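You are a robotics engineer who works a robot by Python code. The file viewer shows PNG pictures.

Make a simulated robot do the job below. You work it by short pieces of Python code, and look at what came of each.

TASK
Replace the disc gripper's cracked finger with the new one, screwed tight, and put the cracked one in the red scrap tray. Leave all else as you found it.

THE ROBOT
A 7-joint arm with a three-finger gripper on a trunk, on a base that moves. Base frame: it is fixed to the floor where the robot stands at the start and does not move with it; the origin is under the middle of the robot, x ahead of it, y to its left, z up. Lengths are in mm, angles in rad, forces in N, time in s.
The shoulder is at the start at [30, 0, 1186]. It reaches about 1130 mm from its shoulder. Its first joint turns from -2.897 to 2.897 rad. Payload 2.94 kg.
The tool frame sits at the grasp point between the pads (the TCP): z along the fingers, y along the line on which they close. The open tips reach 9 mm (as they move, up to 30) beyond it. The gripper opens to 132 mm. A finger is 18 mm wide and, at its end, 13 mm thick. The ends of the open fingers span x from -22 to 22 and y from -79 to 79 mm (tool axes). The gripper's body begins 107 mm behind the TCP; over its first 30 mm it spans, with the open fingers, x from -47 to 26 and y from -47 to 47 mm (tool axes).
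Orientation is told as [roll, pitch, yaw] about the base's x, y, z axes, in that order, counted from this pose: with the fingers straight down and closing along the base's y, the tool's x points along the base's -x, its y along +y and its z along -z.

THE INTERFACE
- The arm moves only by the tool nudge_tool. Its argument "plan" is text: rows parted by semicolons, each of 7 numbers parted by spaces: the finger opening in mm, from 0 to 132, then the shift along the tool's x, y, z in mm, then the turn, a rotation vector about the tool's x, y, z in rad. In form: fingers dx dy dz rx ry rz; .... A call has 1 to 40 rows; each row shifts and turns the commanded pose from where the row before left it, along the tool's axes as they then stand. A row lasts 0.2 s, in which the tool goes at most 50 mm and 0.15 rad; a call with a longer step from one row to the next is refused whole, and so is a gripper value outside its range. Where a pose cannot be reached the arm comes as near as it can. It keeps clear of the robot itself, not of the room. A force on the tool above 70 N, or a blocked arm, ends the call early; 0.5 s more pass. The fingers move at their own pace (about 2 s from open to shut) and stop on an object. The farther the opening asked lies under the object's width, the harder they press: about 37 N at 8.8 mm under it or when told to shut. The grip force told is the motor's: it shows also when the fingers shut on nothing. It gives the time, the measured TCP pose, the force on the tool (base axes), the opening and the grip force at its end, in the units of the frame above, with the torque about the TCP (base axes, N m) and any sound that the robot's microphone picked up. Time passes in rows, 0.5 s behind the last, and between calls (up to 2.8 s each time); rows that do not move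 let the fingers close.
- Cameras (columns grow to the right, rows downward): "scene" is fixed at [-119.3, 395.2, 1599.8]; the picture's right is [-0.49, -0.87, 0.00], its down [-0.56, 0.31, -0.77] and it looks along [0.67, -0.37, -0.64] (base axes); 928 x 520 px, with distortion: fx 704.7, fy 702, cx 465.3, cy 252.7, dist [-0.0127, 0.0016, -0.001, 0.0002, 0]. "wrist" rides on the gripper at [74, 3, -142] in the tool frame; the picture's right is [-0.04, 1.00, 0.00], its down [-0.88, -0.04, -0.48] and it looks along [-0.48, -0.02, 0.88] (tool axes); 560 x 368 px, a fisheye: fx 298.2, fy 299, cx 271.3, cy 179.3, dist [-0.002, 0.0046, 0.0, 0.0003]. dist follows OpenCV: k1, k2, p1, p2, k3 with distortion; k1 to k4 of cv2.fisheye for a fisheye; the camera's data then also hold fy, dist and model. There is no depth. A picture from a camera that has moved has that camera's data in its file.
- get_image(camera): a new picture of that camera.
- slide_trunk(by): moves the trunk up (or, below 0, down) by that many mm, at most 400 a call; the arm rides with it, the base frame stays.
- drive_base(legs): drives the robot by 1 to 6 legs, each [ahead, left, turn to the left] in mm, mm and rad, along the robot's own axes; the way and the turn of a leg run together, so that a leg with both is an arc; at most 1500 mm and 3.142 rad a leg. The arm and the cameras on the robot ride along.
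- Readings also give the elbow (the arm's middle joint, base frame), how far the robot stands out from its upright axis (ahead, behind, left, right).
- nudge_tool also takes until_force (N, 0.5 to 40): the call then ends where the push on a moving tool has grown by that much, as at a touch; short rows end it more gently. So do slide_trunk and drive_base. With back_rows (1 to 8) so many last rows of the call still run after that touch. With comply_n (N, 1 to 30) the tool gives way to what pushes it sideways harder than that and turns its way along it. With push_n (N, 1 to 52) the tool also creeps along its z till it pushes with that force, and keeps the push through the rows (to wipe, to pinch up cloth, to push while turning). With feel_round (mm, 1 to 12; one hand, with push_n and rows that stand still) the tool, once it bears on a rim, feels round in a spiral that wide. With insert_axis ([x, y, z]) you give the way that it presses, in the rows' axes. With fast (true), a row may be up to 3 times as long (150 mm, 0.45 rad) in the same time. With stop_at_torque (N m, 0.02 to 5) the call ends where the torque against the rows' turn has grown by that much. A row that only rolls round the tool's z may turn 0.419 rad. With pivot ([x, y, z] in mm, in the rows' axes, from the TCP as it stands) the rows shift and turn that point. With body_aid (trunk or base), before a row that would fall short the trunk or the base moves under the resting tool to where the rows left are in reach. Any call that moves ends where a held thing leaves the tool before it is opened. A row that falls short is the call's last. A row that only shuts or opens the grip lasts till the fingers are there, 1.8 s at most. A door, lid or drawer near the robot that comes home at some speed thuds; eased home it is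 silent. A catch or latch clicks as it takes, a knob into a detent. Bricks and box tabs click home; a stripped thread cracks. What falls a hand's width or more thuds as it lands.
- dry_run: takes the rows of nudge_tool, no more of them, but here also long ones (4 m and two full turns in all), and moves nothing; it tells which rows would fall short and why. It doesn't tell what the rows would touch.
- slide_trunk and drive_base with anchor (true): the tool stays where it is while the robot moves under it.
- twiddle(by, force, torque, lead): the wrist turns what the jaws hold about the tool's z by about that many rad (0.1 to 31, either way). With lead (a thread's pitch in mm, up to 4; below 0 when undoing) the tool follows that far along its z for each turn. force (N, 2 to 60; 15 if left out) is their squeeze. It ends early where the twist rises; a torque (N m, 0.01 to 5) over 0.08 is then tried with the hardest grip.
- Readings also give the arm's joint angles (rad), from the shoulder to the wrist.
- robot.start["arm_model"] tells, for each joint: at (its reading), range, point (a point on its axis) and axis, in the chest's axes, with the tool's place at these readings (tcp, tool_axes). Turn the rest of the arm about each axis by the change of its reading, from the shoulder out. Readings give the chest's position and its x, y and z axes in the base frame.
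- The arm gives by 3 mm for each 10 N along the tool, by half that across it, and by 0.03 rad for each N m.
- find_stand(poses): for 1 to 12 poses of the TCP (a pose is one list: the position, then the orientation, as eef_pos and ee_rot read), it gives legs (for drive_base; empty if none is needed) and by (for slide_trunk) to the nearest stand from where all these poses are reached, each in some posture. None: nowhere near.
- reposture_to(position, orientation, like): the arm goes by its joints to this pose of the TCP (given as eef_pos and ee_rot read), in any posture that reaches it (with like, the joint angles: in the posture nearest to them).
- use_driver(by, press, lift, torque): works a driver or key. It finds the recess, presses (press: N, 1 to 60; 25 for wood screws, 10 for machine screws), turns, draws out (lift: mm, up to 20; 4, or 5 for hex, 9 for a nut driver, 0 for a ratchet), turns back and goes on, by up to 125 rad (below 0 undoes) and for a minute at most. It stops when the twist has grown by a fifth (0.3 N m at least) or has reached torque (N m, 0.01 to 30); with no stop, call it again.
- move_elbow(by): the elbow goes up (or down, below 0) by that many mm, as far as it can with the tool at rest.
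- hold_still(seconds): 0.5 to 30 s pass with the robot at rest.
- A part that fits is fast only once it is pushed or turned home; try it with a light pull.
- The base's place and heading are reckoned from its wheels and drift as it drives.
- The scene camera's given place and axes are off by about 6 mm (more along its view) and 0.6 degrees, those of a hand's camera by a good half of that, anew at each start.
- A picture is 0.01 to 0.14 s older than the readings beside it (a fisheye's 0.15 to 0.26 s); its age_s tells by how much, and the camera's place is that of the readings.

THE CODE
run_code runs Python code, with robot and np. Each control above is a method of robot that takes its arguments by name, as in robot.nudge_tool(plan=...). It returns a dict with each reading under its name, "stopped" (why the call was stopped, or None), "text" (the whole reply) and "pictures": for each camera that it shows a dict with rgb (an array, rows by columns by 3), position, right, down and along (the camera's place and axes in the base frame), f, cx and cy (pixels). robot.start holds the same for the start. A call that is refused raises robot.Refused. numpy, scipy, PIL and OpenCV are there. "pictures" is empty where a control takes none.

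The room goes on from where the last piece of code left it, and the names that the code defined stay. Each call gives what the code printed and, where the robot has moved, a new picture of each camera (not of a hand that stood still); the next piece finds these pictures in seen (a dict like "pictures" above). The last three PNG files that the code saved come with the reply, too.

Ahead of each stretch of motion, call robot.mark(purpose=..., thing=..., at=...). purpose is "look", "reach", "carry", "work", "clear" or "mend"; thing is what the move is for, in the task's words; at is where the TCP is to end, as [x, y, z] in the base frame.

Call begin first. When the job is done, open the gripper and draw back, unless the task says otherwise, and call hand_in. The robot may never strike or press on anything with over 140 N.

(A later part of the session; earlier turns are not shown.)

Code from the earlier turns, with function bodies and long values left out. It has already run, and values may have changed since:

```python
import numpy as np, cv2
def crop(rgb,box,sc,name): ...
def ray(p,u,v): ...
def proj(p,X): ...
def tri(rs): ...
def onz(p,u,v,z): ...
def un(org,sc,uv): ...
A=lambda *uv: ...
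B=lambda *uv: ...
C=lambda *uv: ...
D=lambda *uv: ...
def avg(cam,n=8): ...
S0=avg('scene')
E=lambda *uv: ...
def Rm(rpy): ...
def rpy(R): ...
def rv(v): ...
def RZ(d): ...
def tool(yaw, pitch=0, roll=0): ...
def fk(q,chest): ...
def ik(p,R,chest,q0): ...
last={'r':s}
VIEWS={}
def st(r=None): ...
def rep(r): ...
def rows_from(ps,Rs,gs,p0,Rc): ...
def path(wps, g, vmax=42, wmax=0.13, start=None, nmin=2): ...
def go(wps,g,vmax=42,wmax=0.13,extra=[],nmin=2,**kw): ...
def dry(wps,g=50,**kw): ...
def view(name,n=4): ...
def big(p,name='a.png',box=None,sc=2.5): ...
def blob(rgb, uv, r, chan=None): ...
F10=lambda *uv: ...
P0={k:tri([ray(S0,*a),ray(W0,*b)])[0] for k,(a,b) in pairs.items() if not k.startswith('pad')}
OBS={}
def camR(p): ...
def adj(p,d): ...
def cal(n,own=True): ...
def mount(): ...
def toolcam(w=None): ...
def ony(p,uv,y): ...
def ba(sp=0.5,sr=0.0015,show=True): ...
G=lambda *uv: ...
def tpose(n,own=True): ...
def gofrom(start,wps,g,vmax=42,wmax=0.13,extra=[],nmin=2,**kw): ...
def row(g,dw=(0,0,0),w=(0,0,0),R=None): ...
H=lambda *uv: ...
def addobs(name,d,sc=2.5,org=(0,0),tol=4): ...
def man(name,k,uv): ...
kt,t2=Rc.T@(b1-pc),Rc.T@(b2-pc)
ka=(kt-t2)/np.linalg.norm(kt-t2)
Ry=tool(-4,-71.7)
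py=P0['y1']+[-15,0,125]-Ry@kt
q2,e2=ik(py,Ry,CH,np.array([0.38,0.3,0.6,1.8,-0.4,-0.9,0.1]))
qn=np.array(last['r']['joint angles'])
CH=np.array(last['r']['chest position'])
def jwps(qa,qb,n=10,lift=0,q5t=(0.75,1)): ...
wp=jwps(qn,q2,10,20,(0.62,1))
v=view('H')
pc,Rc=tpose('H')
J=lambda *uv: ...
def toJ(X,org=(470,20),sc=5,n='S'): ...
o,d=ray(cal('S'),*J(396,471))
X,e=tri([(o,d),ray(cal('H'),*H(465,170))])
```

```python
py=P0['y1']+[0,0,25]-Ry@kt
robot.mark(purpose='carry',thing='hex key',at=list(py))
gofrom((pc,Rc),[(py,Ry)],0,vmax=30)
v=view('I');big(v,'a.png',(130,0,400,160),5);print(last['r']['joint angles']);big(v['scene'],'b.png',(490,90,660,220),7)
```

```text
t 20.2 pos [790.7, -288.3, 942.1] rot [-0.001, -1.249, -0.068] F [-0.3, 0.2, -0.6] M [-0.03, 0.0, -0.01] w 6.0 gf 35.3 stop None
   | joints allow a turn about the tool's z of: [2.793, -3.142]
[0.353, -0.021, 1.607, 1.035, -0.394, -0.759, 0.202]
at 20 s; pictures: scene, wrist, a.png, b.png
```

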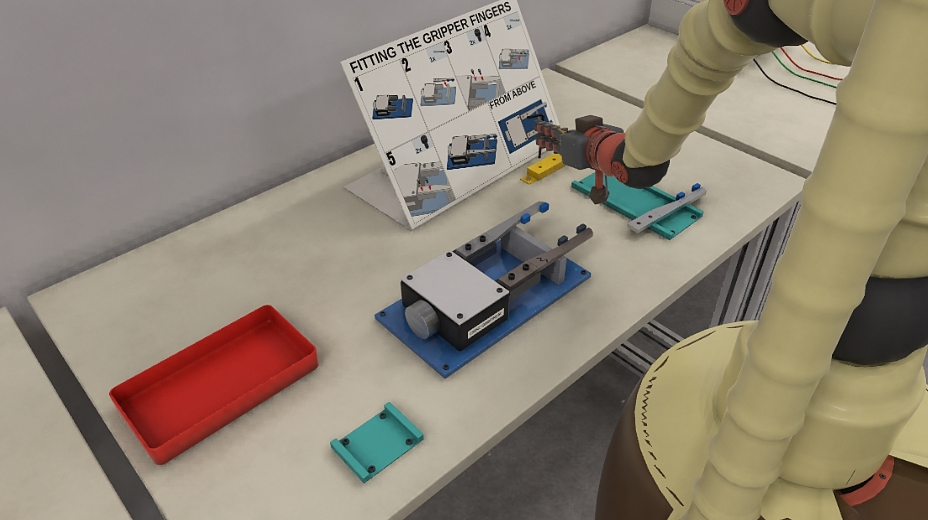

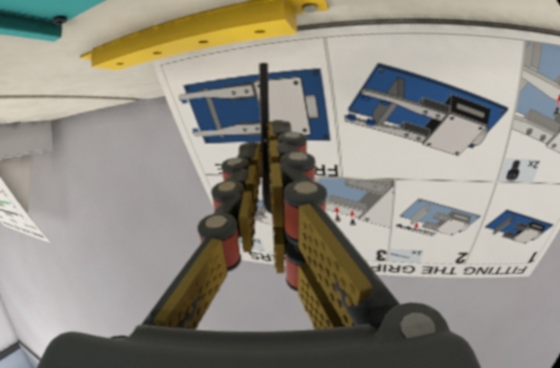

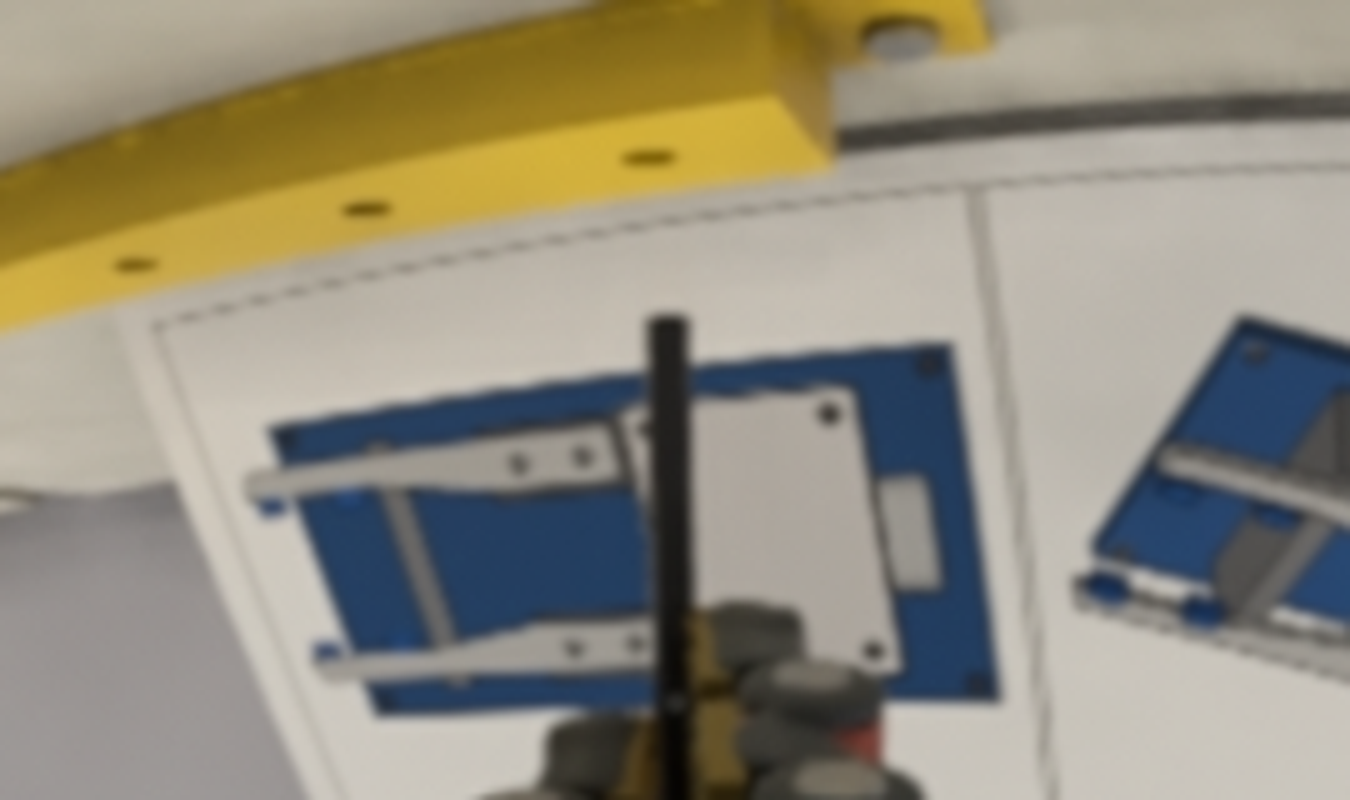

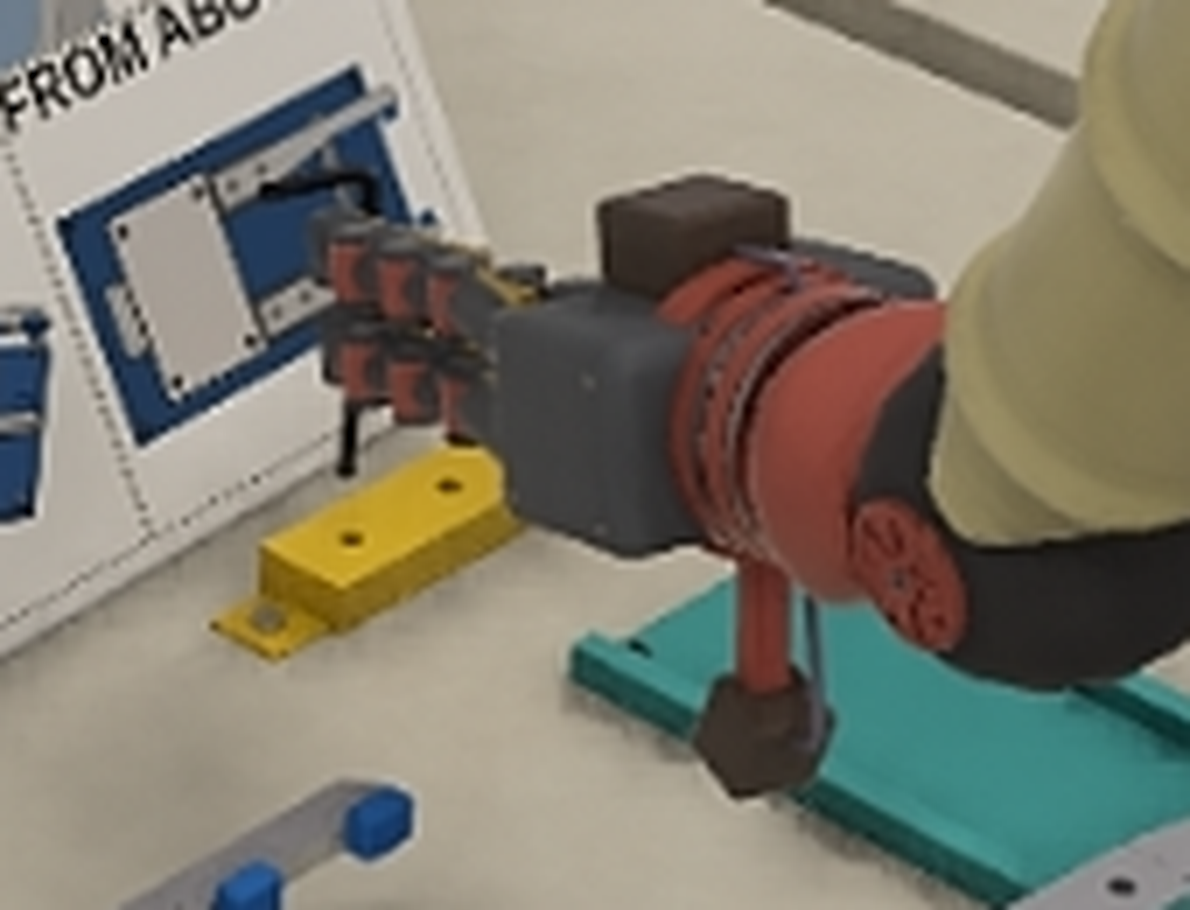

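```python
K5=lambda *uv:un((130,0),5,uv)
man('I','y1',K5(648,157));man('I','y2',K5(366,208));man('I','y3',K5(135,264))
big(VIEWS['I'],'a.png',(40,0,200,90),8)
ba(show=['y1','y2','y3','y4'])
print(proj(cal('I'),[P0['y4'],P0['r3']]))
pc,Rc=tpose('I')
X,e=tri([ray(cal('S'),*un((490,90),7,(346,469))),ray(cal('I'),*K5(668,320))]);print('tip',X,e,Rc.T@(X-pc),'model',pc+Rc@kt,'hole',P0['y1'])
```

```text
w [ 3.75 -0.49  2.1 ] [-2.66 -0.27 -4.97] sd [0.44 0.56 0.6 ] [2.32 2.07 1.36] 
s [ 3.6   1.61 16.47] [ 3.87 -0.06  2.92]
pads [[-0.6, 0.5], [-0.4, 1.0], [-0.6, 0.2], [-0.0, -0.3], [0.2, -0.6], [0.0, -1.0], [-0.3, 0.2], [0.6, -0.6], [0.7, 0.8]] [ 8.41 28.85]
A rms 0.14 {} [ 0.24 -0.06 -0.83] [-2.28  4.3  -3.86]
B rms 0.14 {} [0.34 0.25 0.52] [-0.54 -0.39  0.29]
C rms 0.16 {} [-0.66  0.6   0.25] [-2.61 -0.76  1.98]
D rms 0.19 {} [-0.2   0.02 -0.97] [ 0.33 -0.31 -1.68]
E rms 0.06 {} [ 0.67 -0.69  0.43] [ 1.91 -0.06  0.45]
F rms 0.15 {} [ 0.34  0.68 -0.06] [-0.6   0.27 -0.11]
G rms 0.08 {} [-0.1  -0.69 -0.38] [ 6.81 -0.04 -0.14]
I rms 0.04 {} [-0.25 -0.34 -0.02] [ 0.6  -0.34  0.12]
S rms 0.19 {'r1': [-0.1, -0.6], 'r4': [0.0, 0.7]}
y1 [ 812.42 -290.54  855.81] [1.19 0.56 0.78]
y2 [ 822.14 -329.56  855.7 ] [1.23 0.66 0.78]
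y3 [ 831.11 -368.37  855.91] [1.23 0.77 0.8 ]
y4 [ 840.15 -407.1   855.84] [1.38 0.82 0.87]
[[119.75  62.79]
 [ 55.47  21.35]]
tip [ 815.36 -289.2   876.61] [0.2, 0.2] [53.19  0.35 45.65] model [ 815.27 -289.39  876.59] hole [ 812.42 -290.54  855.81]
at 20 s; pictures: a.png
```

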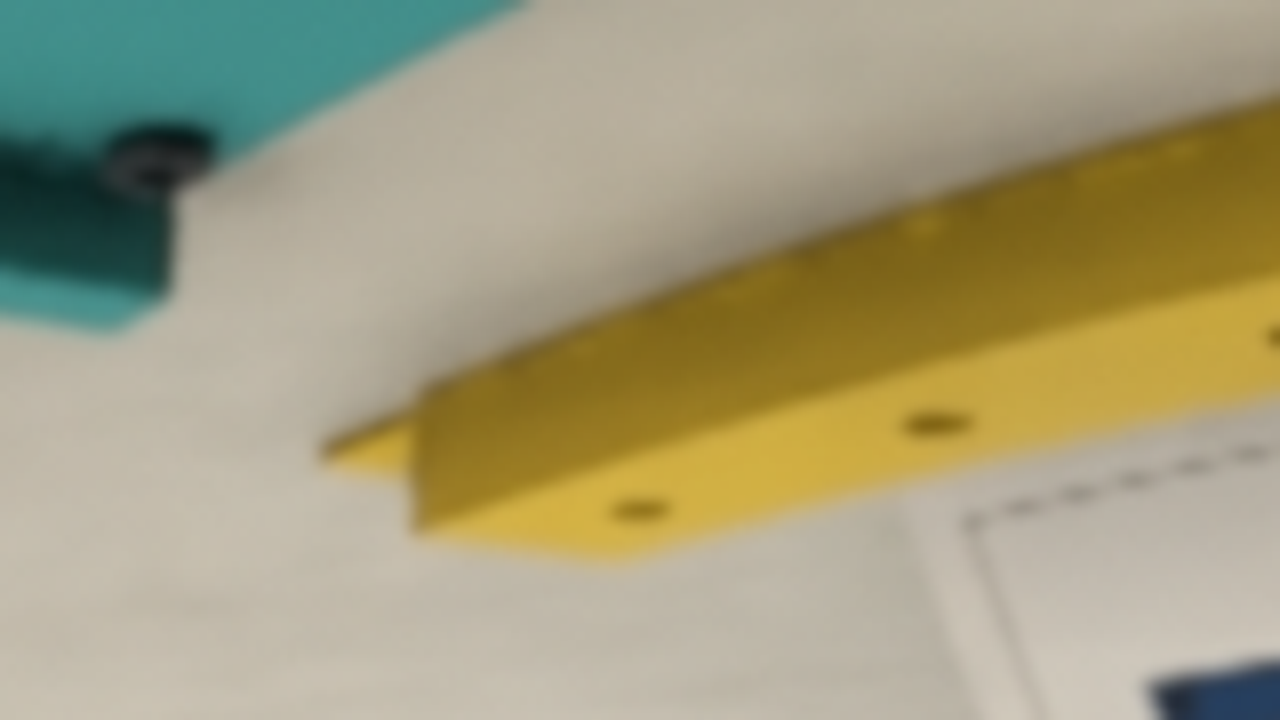

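```python
man('I','y4',un((40,0),8,(640,510)))
ba(0.7,0.003,show=['y1','y2','y3','y4'])
pc,Rc=tpose('I')
X,e=tri([ray(cal('S'),*un((490,90),7,(346,469))),ray(cal('I'),*K5(668,320))]);print('tip',X,e,Rc.T@(X-pc),'model',pc+Rc@kt,'hole',P0['y1'],'axis',Rc@ka)
d=P0['y1']+[0,0,3]-X
gofrom((pc,Rc),[(pc+d,Rc)],0,vmax=10)
v=view('J');big(v,'a.png',(190,20,340,120),9);big(v['scene'],'b.png',(515,140,575,195),16)
```

```text
w [ 4.   -0.43  2.5 ] [-1.39 -1.63 -4.48] sd [0.51 0.57 0.61] [2.75 2.51 1.66] 
s [ 2.79  2.52 17.35] [4.18 0.68 2.51]
pads [[-0.5, 0.4], [-0.3, 1.0], [-0.5, 0.2], [0.1, -0.2], [0.1, -0.5], [-0.1, -0.9], [-0.4, 0.2], [0.5, -0.6], [0.7, 0.9]] [ 8.66 29.21]
A rms 0.14 {} [ 0.17 -0.24 -0.96] [-3.27  5.66 -4.92]
B rms 0.13 {} [0.55 0.04 0.48] [-0.88 -0.4  -0.94]
C rms 0.14 {} [-0.61  0.27  0.39] [-4.39 -0.95  2.23]
D rms 0.16 {} [-0.09  0.21 -1.17] [ 0.64 -1.01 -2.22]
E rms 0.04 {} [ 0.6  -0.44  0.42] [2.84 0.15 0.46]
F rms 0.15 {} [ 0.35  0.71 -0.12] [-0.9   0.07 -0.5 ]
G rms 0.05 {} [-0.08 -0.46 -0.41] [ 7.75  0.07 -0.69]
I rms 0.02 {} [-0.27 -0.49  0.02] [ 1.78 -0.54  0.62]
S rms 0.18 {'r1': [-0.0, -0.6], 'r4': [0.0, 0.6]}
y1 [ 811.99 -290.38  855.58] [1.26 0.74 0.99]
y2 [ 821.74 -329.31  855.38] [1.32 0.82 1.01]
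y3 [ 830.78 -368.08  855.49] [1.35 0.91 1.03]
y4 [ 839.67 -406.83  855.7 ] [1.37 1.   1.06]
tip [ 815.05 -289.07  876.24] [0.2, 0.2] [53.3   0.46 45.32] model [ 815.29 -289.4   876.23] hole [ 811.99 -290.38  855.58] axis [-0.01  0.01 -1.  ]
t 21.2 pos [785.9, -289.9, 925.0] rot [-0.001, -1.249, -0.068] F [-0.4, -0.5, 0.0] M [-0.02, 0.04, -0.02] w 6.0 gf 35.6 stop None
   | joints allow a turn about the tool's z of: [2.793, -3.142]
at 21 s; pictures: scene, wrist, a.png, b.png
```

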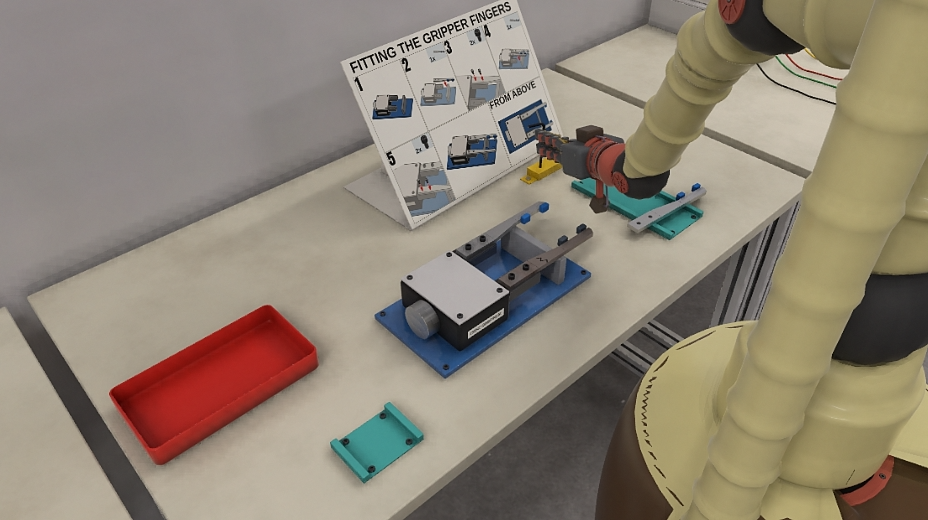

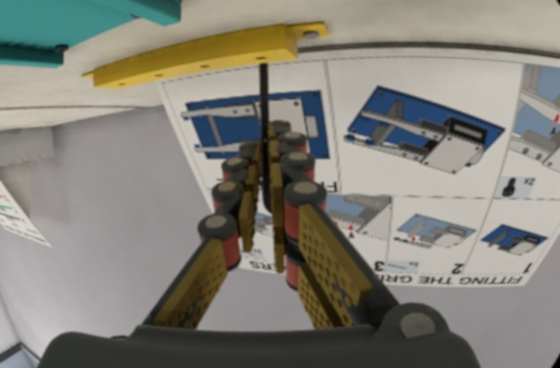

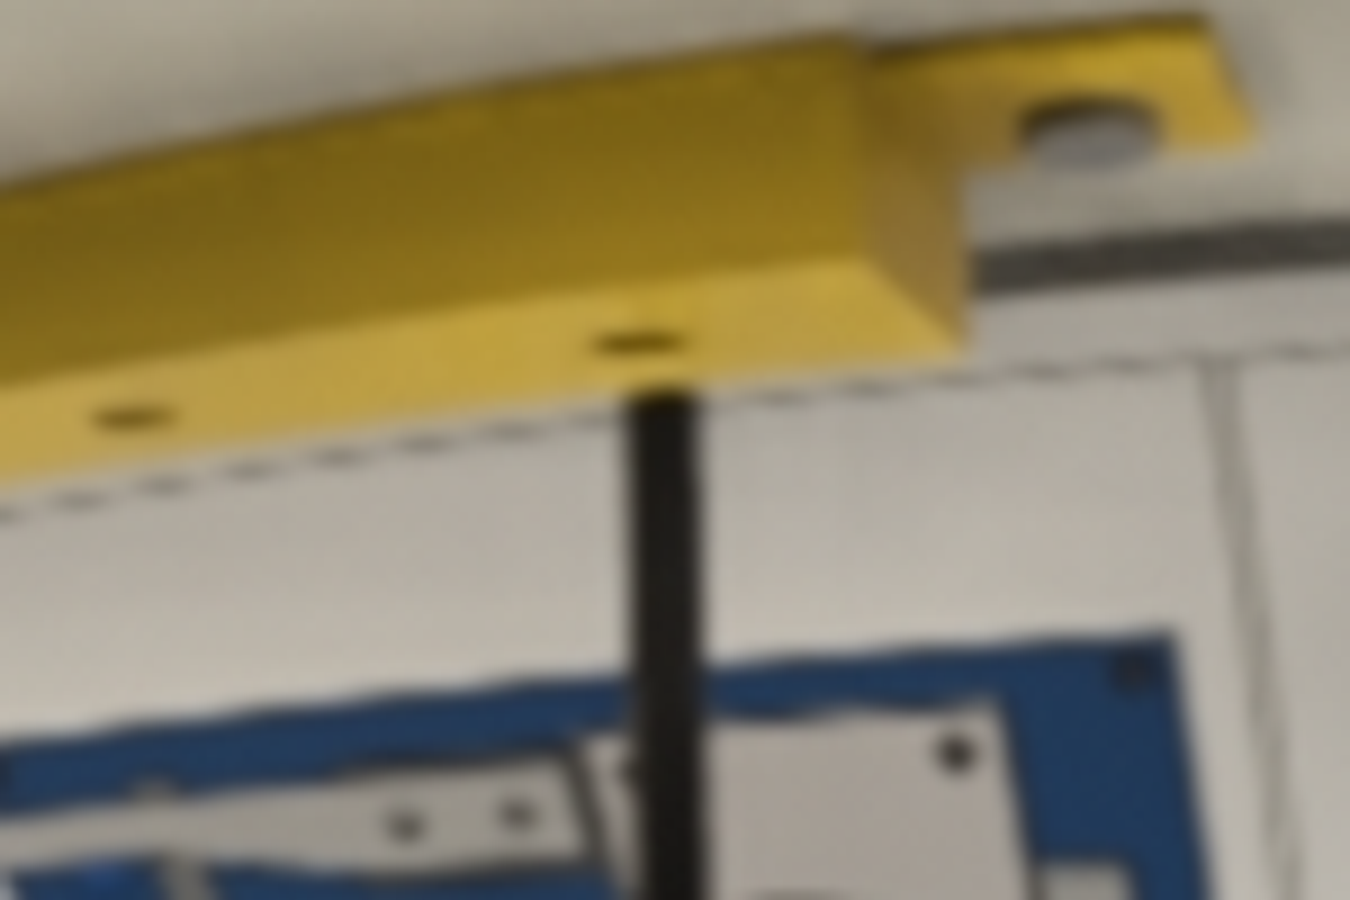

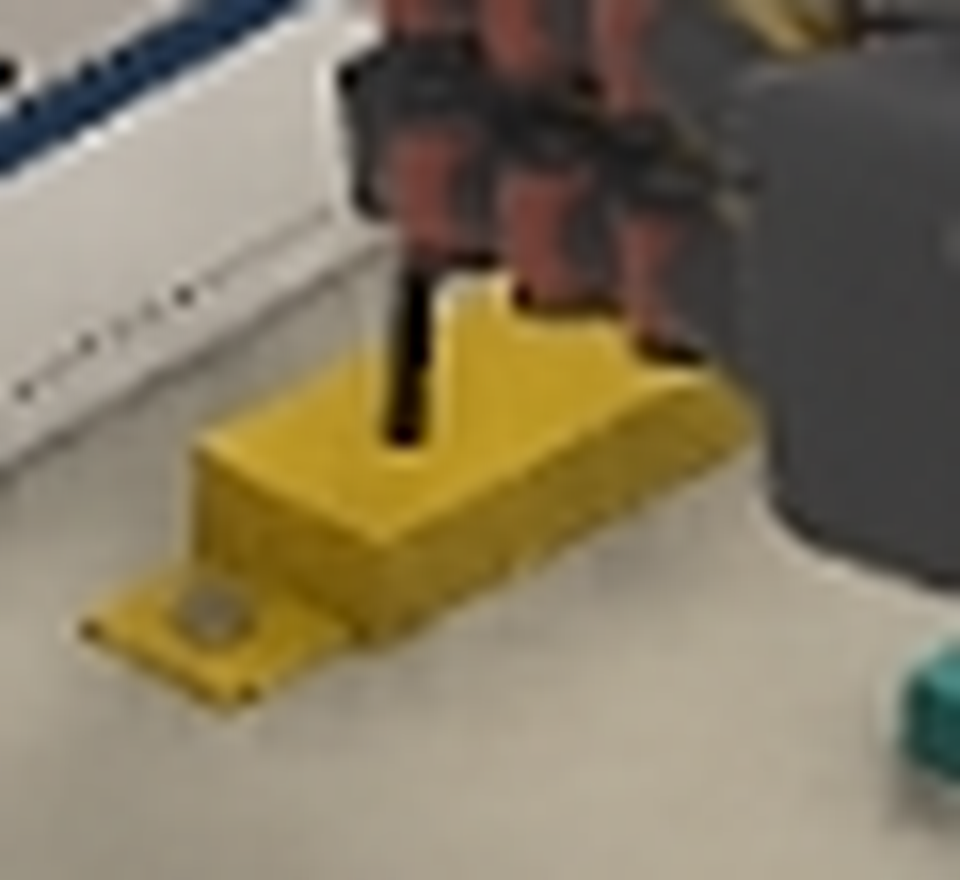

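```python
def darkline(rgb,rows,u0,hw=5,lum=True):
    g=rgb.astype(float)@[.3,.59,.11];out=[]
    for v in rows:
        a=int(round(u0))-hw;w=g[v,a:a+2*hw+1];i=w.argmin();lo=w[i]
        L=(w[:2].mean()+lo)/2;Rr=(w[-2:].mean()+lo)/2
        j=i
        while j>0 and w[j]<L:j-=1
        l=j+(w[j]-L)/(w[j]-w[j+1])
        j=i
        while j<len(w)-1 and w[j]<Rr:j+=1
        r=j-(w[j]-Rr)/(w[j]-w[j-1]);out.append((a+(l+r)/2,v,r-l))
    return np.array(out)
sc=avg('scene',12);L=darkline(sc['rgb'],range(157,168),540);print(L.T,OBS[('S','y1')])
pc,Rc=tpose('J');print(proj(cal('S'),[P0['y1'],P0['y1']+[0,0,20]]))
Lw=darkline(VIEWS['J']['rgb'],range(66,90,3),263,9);print(Lw.T,un((190,20),9,(638,342)))
```

```text
[[540.79 540.49 540.34 540.28 540.24 540.21 540.03 540.   539.94 539.83 539.78]
 [157.   158.   159.   160.   161.   162.   163.   164.   165.   166.   167.  ]
 [  2.49   2.     2.16   2.4    2.43   2.48   2.24   2.33   2.51   2.69   2.38]] [539.8  166.53]
[[539.72 166.48]
 [540.42 157.52]]
[[263.11 263.14 263.25 263.38 263.46 263.47 263.53 263.56]
 [ 66.    69.    72.    75.    78.    81.    84.    87.  ]
 [  8.25   8.08   8.06   8.23   8.17   8.15   8.13   8.2 ]] (260.44444444444446, 57.55555555555556)
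at 21 s; pictures: none, as the robot has not moved
```

```python
robot.mark(purpose='carry',thing='hex key',at=list(pc+[2.3,-1.7,-17]))
rows=[row(0,[2.3,-1.7,-0.5],R=Rc),row(0,[0,0,-0.5],R=Rc)]+[row(0,[0,0,-1],R=Rc)]*5+[row(0,[0,0,-2.5],R=Rc)]*4
r=rep(robot.nudge_tool(plan=';'.join(rows),until_force=3))
v=view('K');big(v,'a.png',(190,20,340,120),9);big(v['scene'],'b.png',(505,120,645,230),8)
```

```text
t 23.3 pos [788.0, -291.8, 922.0] rot [-0.004, -1.247, -0.067] F [0.4, -0.9, 0.6] M [0.0, -0.04, 0.0] w 6.0 gf 35.7 stop stopped in row 8: the force on the tool changed by as much as was asked; the commanded pose now lies on the row's line, as far along as the tool got
   | joints allow a turn about the tool's z of: [2.793, -3.142]
   | stopped in row 8: the force on the tool changed by as much as was asked; the commanded pose now lies on the row's line, as far along as the tool got
at 23 s; pictures: scene, wrist, a.png, b.png
```

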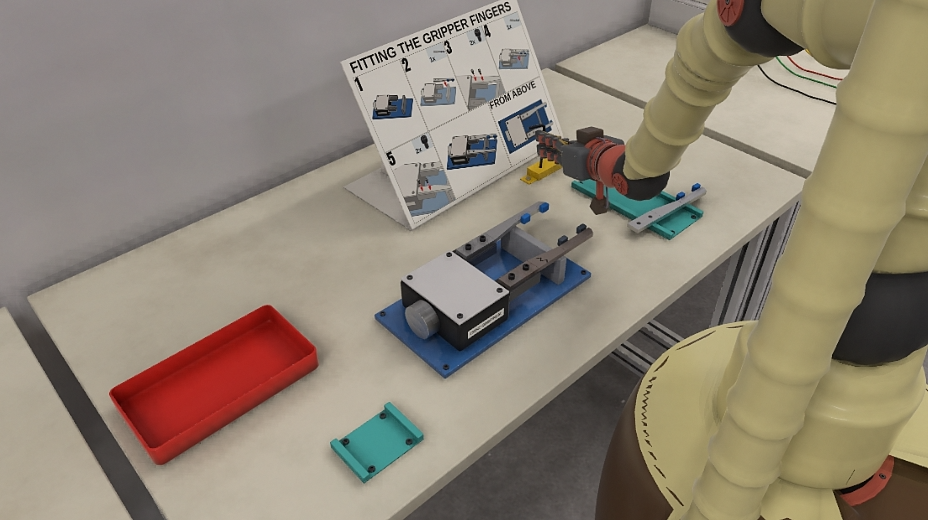

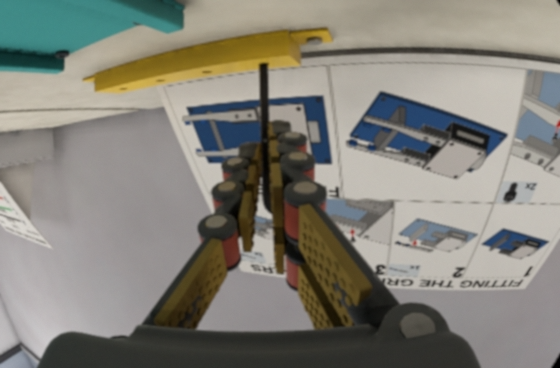

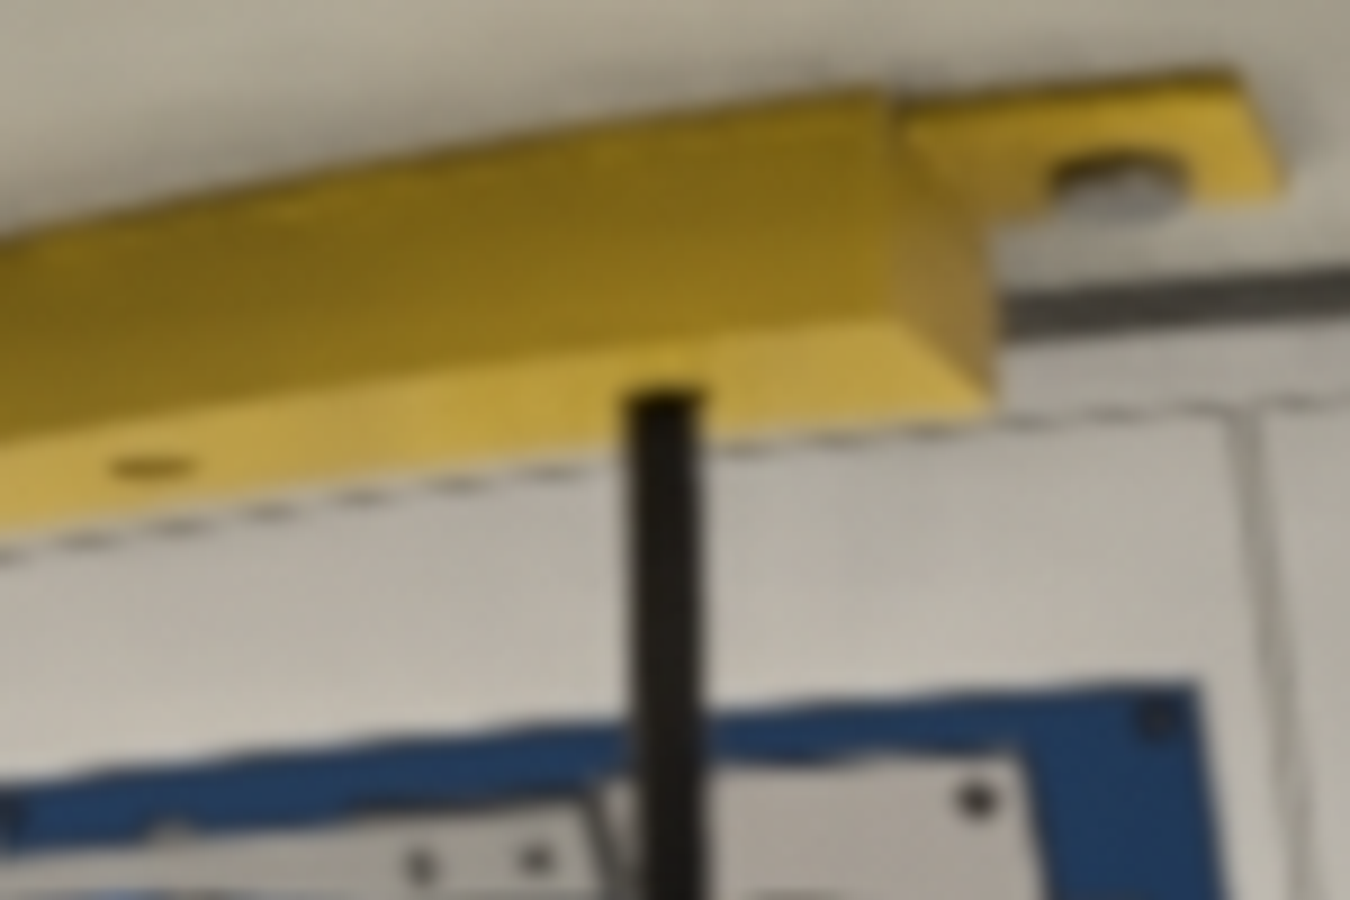

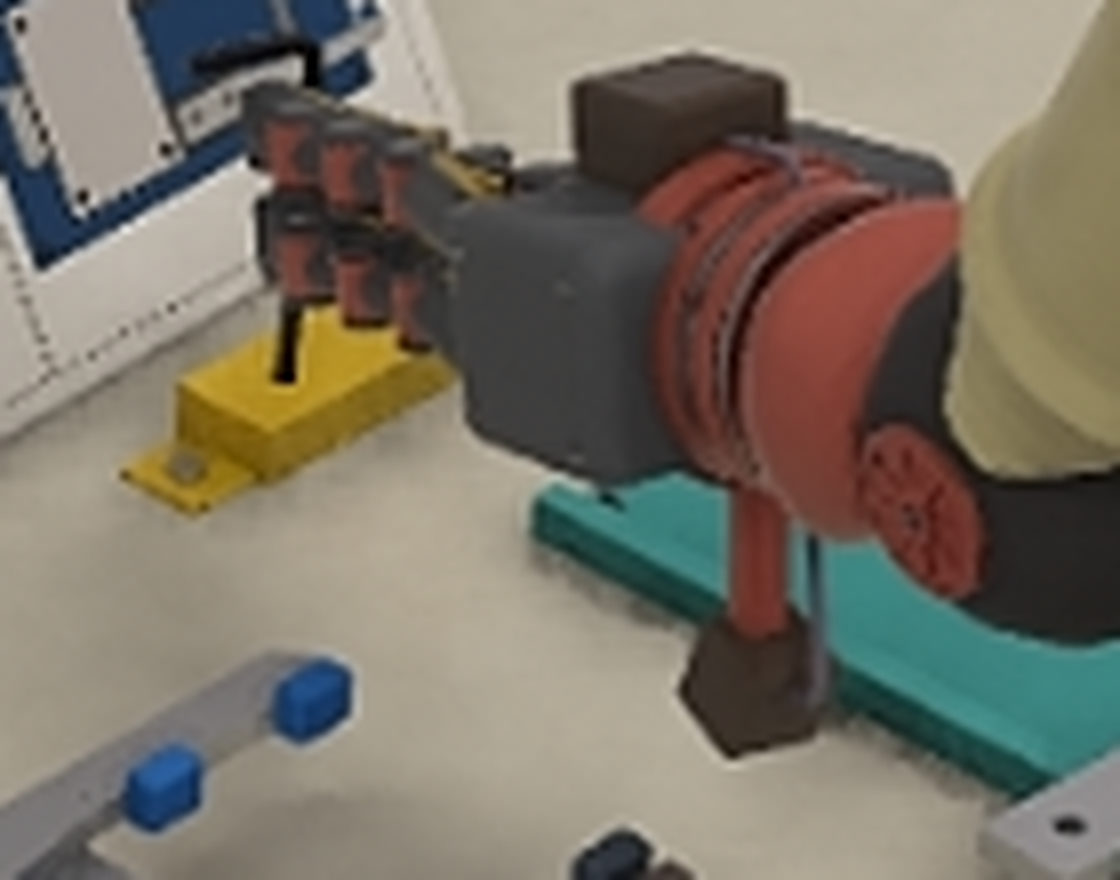

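```python
sc=avg('scene',16);L=darkline(sc['rgb'],range(158,168),540);print(L.T,OBS[('S','y1')],np.polyval(np.polyfit(L[1:7,1],L[1:7,0],1),166.5))
def shift(a,b,box):
    g=lambda p:cv2.cvtColor(p['rgb'],cv2.COLOR_RGB2GRAY).astype(np.float32)
    A=g(a);B=g(b);x0,y0,x1,y1=box;T=A[y0:y1,x0:x1]
    r=cv2.matchTemplate(B,T,cv2.TM_CCOEFF_NORMED);m=np.full_like(r,-1);m[max(0,y0-20):y0+20,max(0,x0-20):x0+20]=r[max(0,y0-20):y0+20,max(0,x0-20):x0+20]
    _,_,_,(x,y)=cv2.minMaxLoc(m)
    W=np.array([[1,0,x],[0,1,y]],np.float32);_,W=cv2.findTransformECC(T,B,W,cv2.MOTION_TRANSLATION,(3,100,1e-6),None,1);return W[:,2]-[x0,y0]
print(shift(VIEWS['J'],VIEWS['K'],(195,60,215,71)),shift(VIEWS['J'],VIEWS['K'],(280,20,335,60)))
print(darkline(VIEWS['K']['rgb'],range(62,80,2),263,9).T)
S0b=avg('scene',1)
print(S0['rgb'][163:171,536:544,0]);print(sc['rgb'][160:171,536:544,0])
```

```text
[[541.08 541.02 540.84 540.78 540.59 540.46 540.32 540.25 540.06 540.05]
 [158.   159.   160.   161.   162.   163.   164.   165.   166.   167.  ]
 [  2.75   2.59   2.33   2.44   2.3    2.2    2.36   2.52   2.84   2.85]] [539.8  166.53] 539.9773279003663
[1.97 5.75] [3.16 5.64]
[[263.96 263.36 263.07 263.07 263.06 263.33 263.38 263.41 263.45]
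 [ 62.    64.    66.    68.    70.    72.    74.    76.    78.  ]
 [  8.36   8.51   8.1    8.06   8.03   7.92   8.12   8.23   8.16]]
[[192 193 197 199 200 204 204 204]
 [195 195 199 201 202 203 203 203]
 [199 198 200 194 198 207 203 202]
 [200 200 172 126 125 152 206 204]
 [200 202 176 110  94 142 208 205]
 [201 202 206 209 210 208 206 203]
 [201 201 202 203 203 202 202 204]
 [202 201 201 201 202 203 204 203]]
[[151 153 159 152  55  24  98 184]
 [156 160 168 144  51  26 100 182]
 [168 171 178 138  46  28 125 181]
 [180 173 180 136  45  30 154 176]
 [184 178 183 116  32  29 168 178]
 [184 180 184 102  27  29 167 177]
 [186 180 160  72  23  25 178 177]
 [182 178 157  71  26  30 182 178]
 [183 180 183 182 174 181 182 179]
 [177 176 177 175 176 179 176 182]
 [175 177 177 176 176 178 180 183]]
at 23 s; pictures: none, as the robot has not moved
```

```python
rows=[row(0,[0.7,0.0,0.5],R=Rc),row(0,[0,0,-0.3],R=Rc)]+[row(0,[0,0,-0.7],R=Rc)]*4+[row(0,[0,0,-2.2],R=Rc)]*5
r=rep(robot.nudge_tool(plan=';'.join(rows),until_force=4))
v=view('L');big(v,'a.png',(190,20,340,120),9);big(v['scene'],'b.png',(505,120,645,230),8)
sc=avg('scene',16);L=darkline(sc['rgb'],range(158,168),540);print(L.T,np.polyval(np.polyfit(L[1:7,1],L[1:7,0],1),166.5))
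print(shift(VIEWS['J'],v,(195,60,215,71)),shift(VIEWS['J'],v,(280,20,335,60)))
```

```text
t 25.9 pos [787.8, -291.5, 909.2] rot [-0.003, -1.25, -0.068] F [0.3, -0.1, 1.2] M [-0.02, -0.05, -0.02] w 6.0 gf 35.8 stop None
   | joints allow a turn about the tool's z of: [2.793, -3.142]
[[540.65 536.81 540.79 542.06 542.06 541.66 540.21 540.17 539.98 539.79]
 [158.   159.   160.   161.   162.   163.   164.   165.   166.   167.  ]
 [  8.2    0.61   7.93   5.39   5.38   5.19   2.66   2.56   2.77   2.48]] 543.3976684974159
[2.33 5.59] [15.21 21.86]
at 26 s; pictures: scene, wrist, a.png, b.png
```

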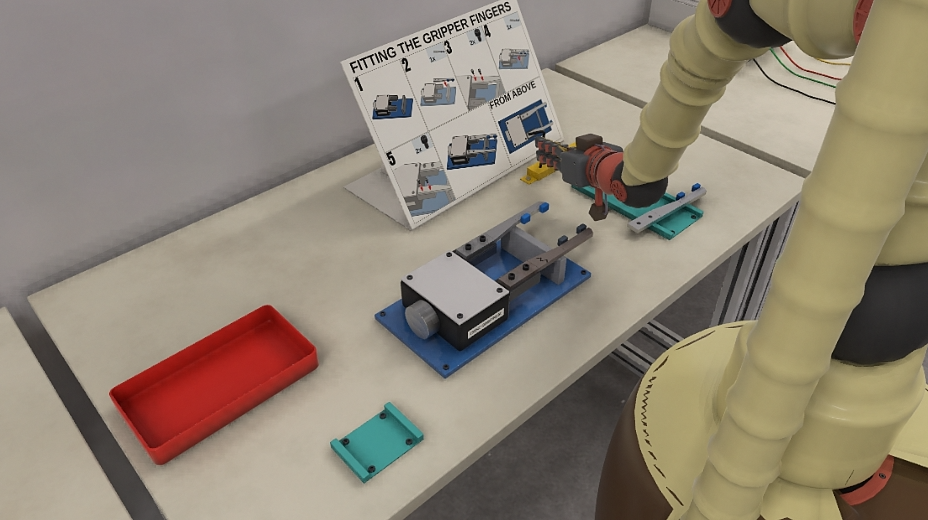

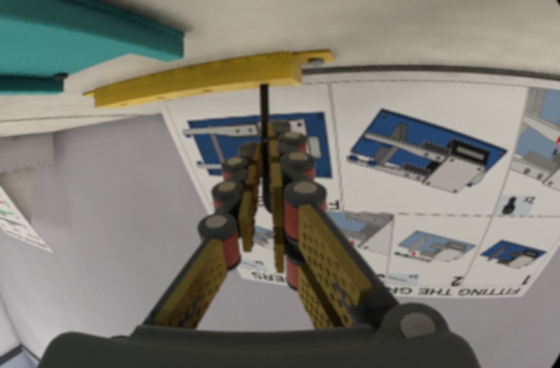

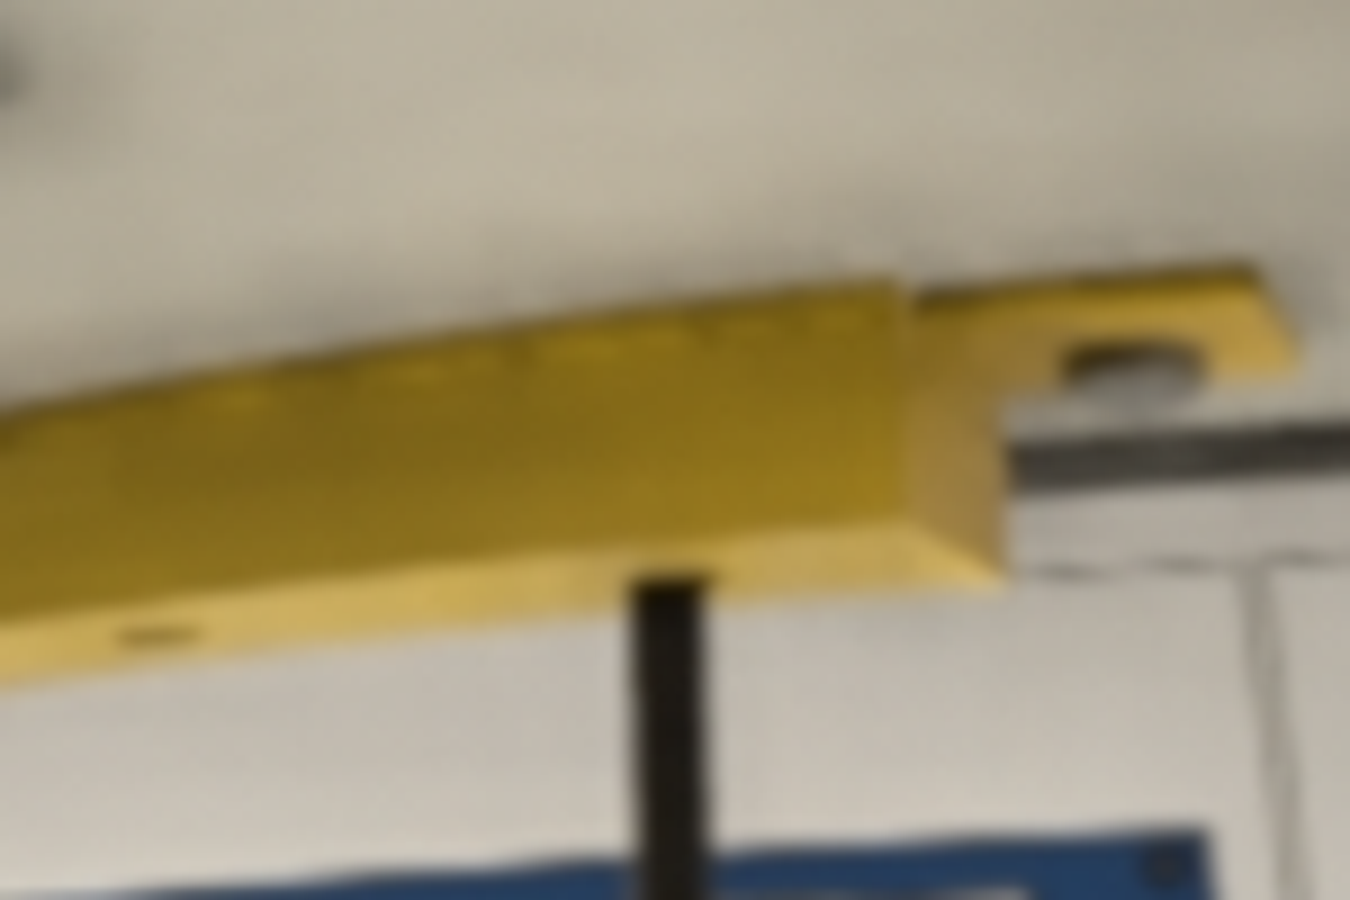

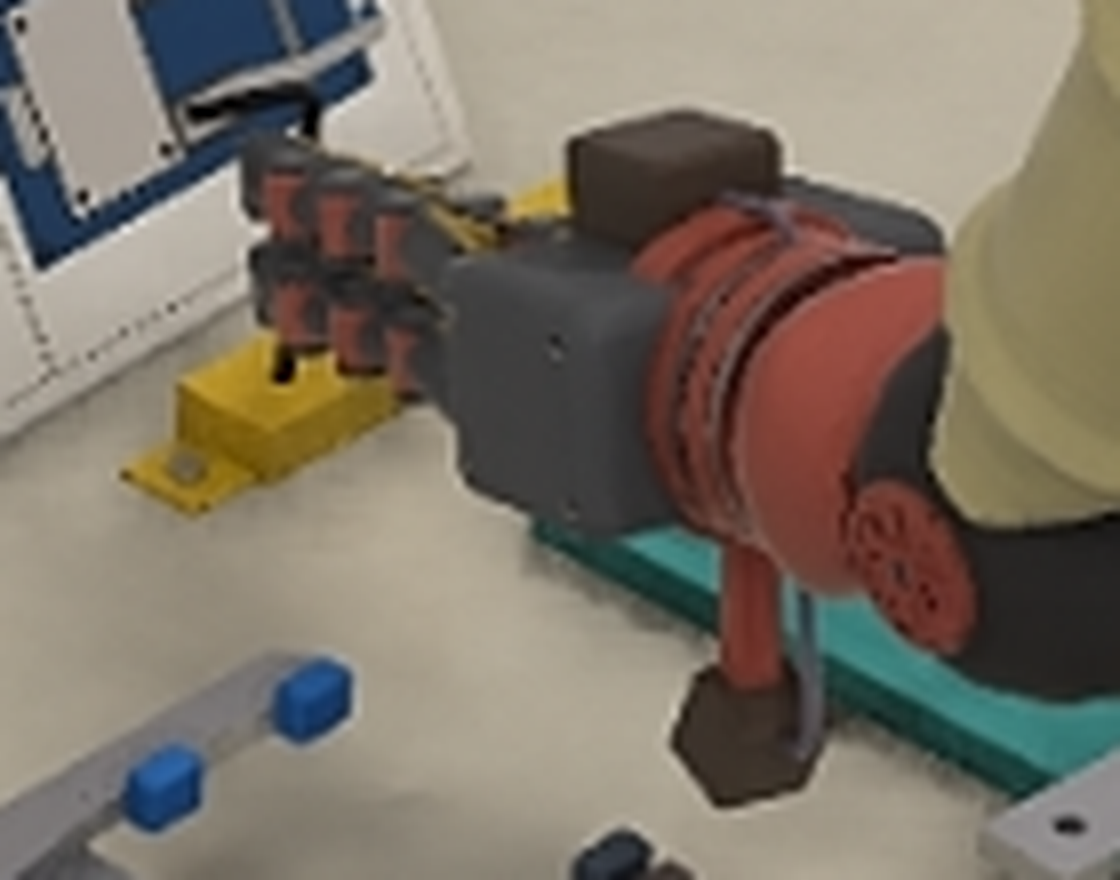

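```python
rows=[row(0,[0,0,-1.25],R=Rc)]*6
r=rep(robot.nudge_tool(plan=';'.join(rows),until_force=3))
v=view('M');big(v,'a.png',(130,20,400,200),5);big(v['scene'],'b.png',(505,120,645,230),8)
KEYINS=tpose('M');print(KEYINS[0],last['r']['joint angles'],last['r']['chest position'])
```

```text
t 26.9 pos [787.7, -291.0, 909.2] rot [-0.005, -1.25, -0.067] F [1.4, -0.7, 0.8] M [-0.07, -0.05, -0.03] w 6.0 gf 35.6 stop stopped in row 3: the force on the tool changed by as much as was asked; the commanded pose now lies on the row's line, as far along as the tool got
   | joints allow a turn about the tool's z of: [2.793, -3.142]
   | stopped in row 3: the force on the tool changed by as much as was asked; the commanded pose now lies on the row's line, as far along as the tool got
[ 787.01 -289.61  907.77] [0.36, 0.136, 1.497, 1.086, -0.368, -0.852, 0.154] [76.2, -111.9, 1187.8]
at 27 s; pictures: scene, wrist, a.png, b.png
```

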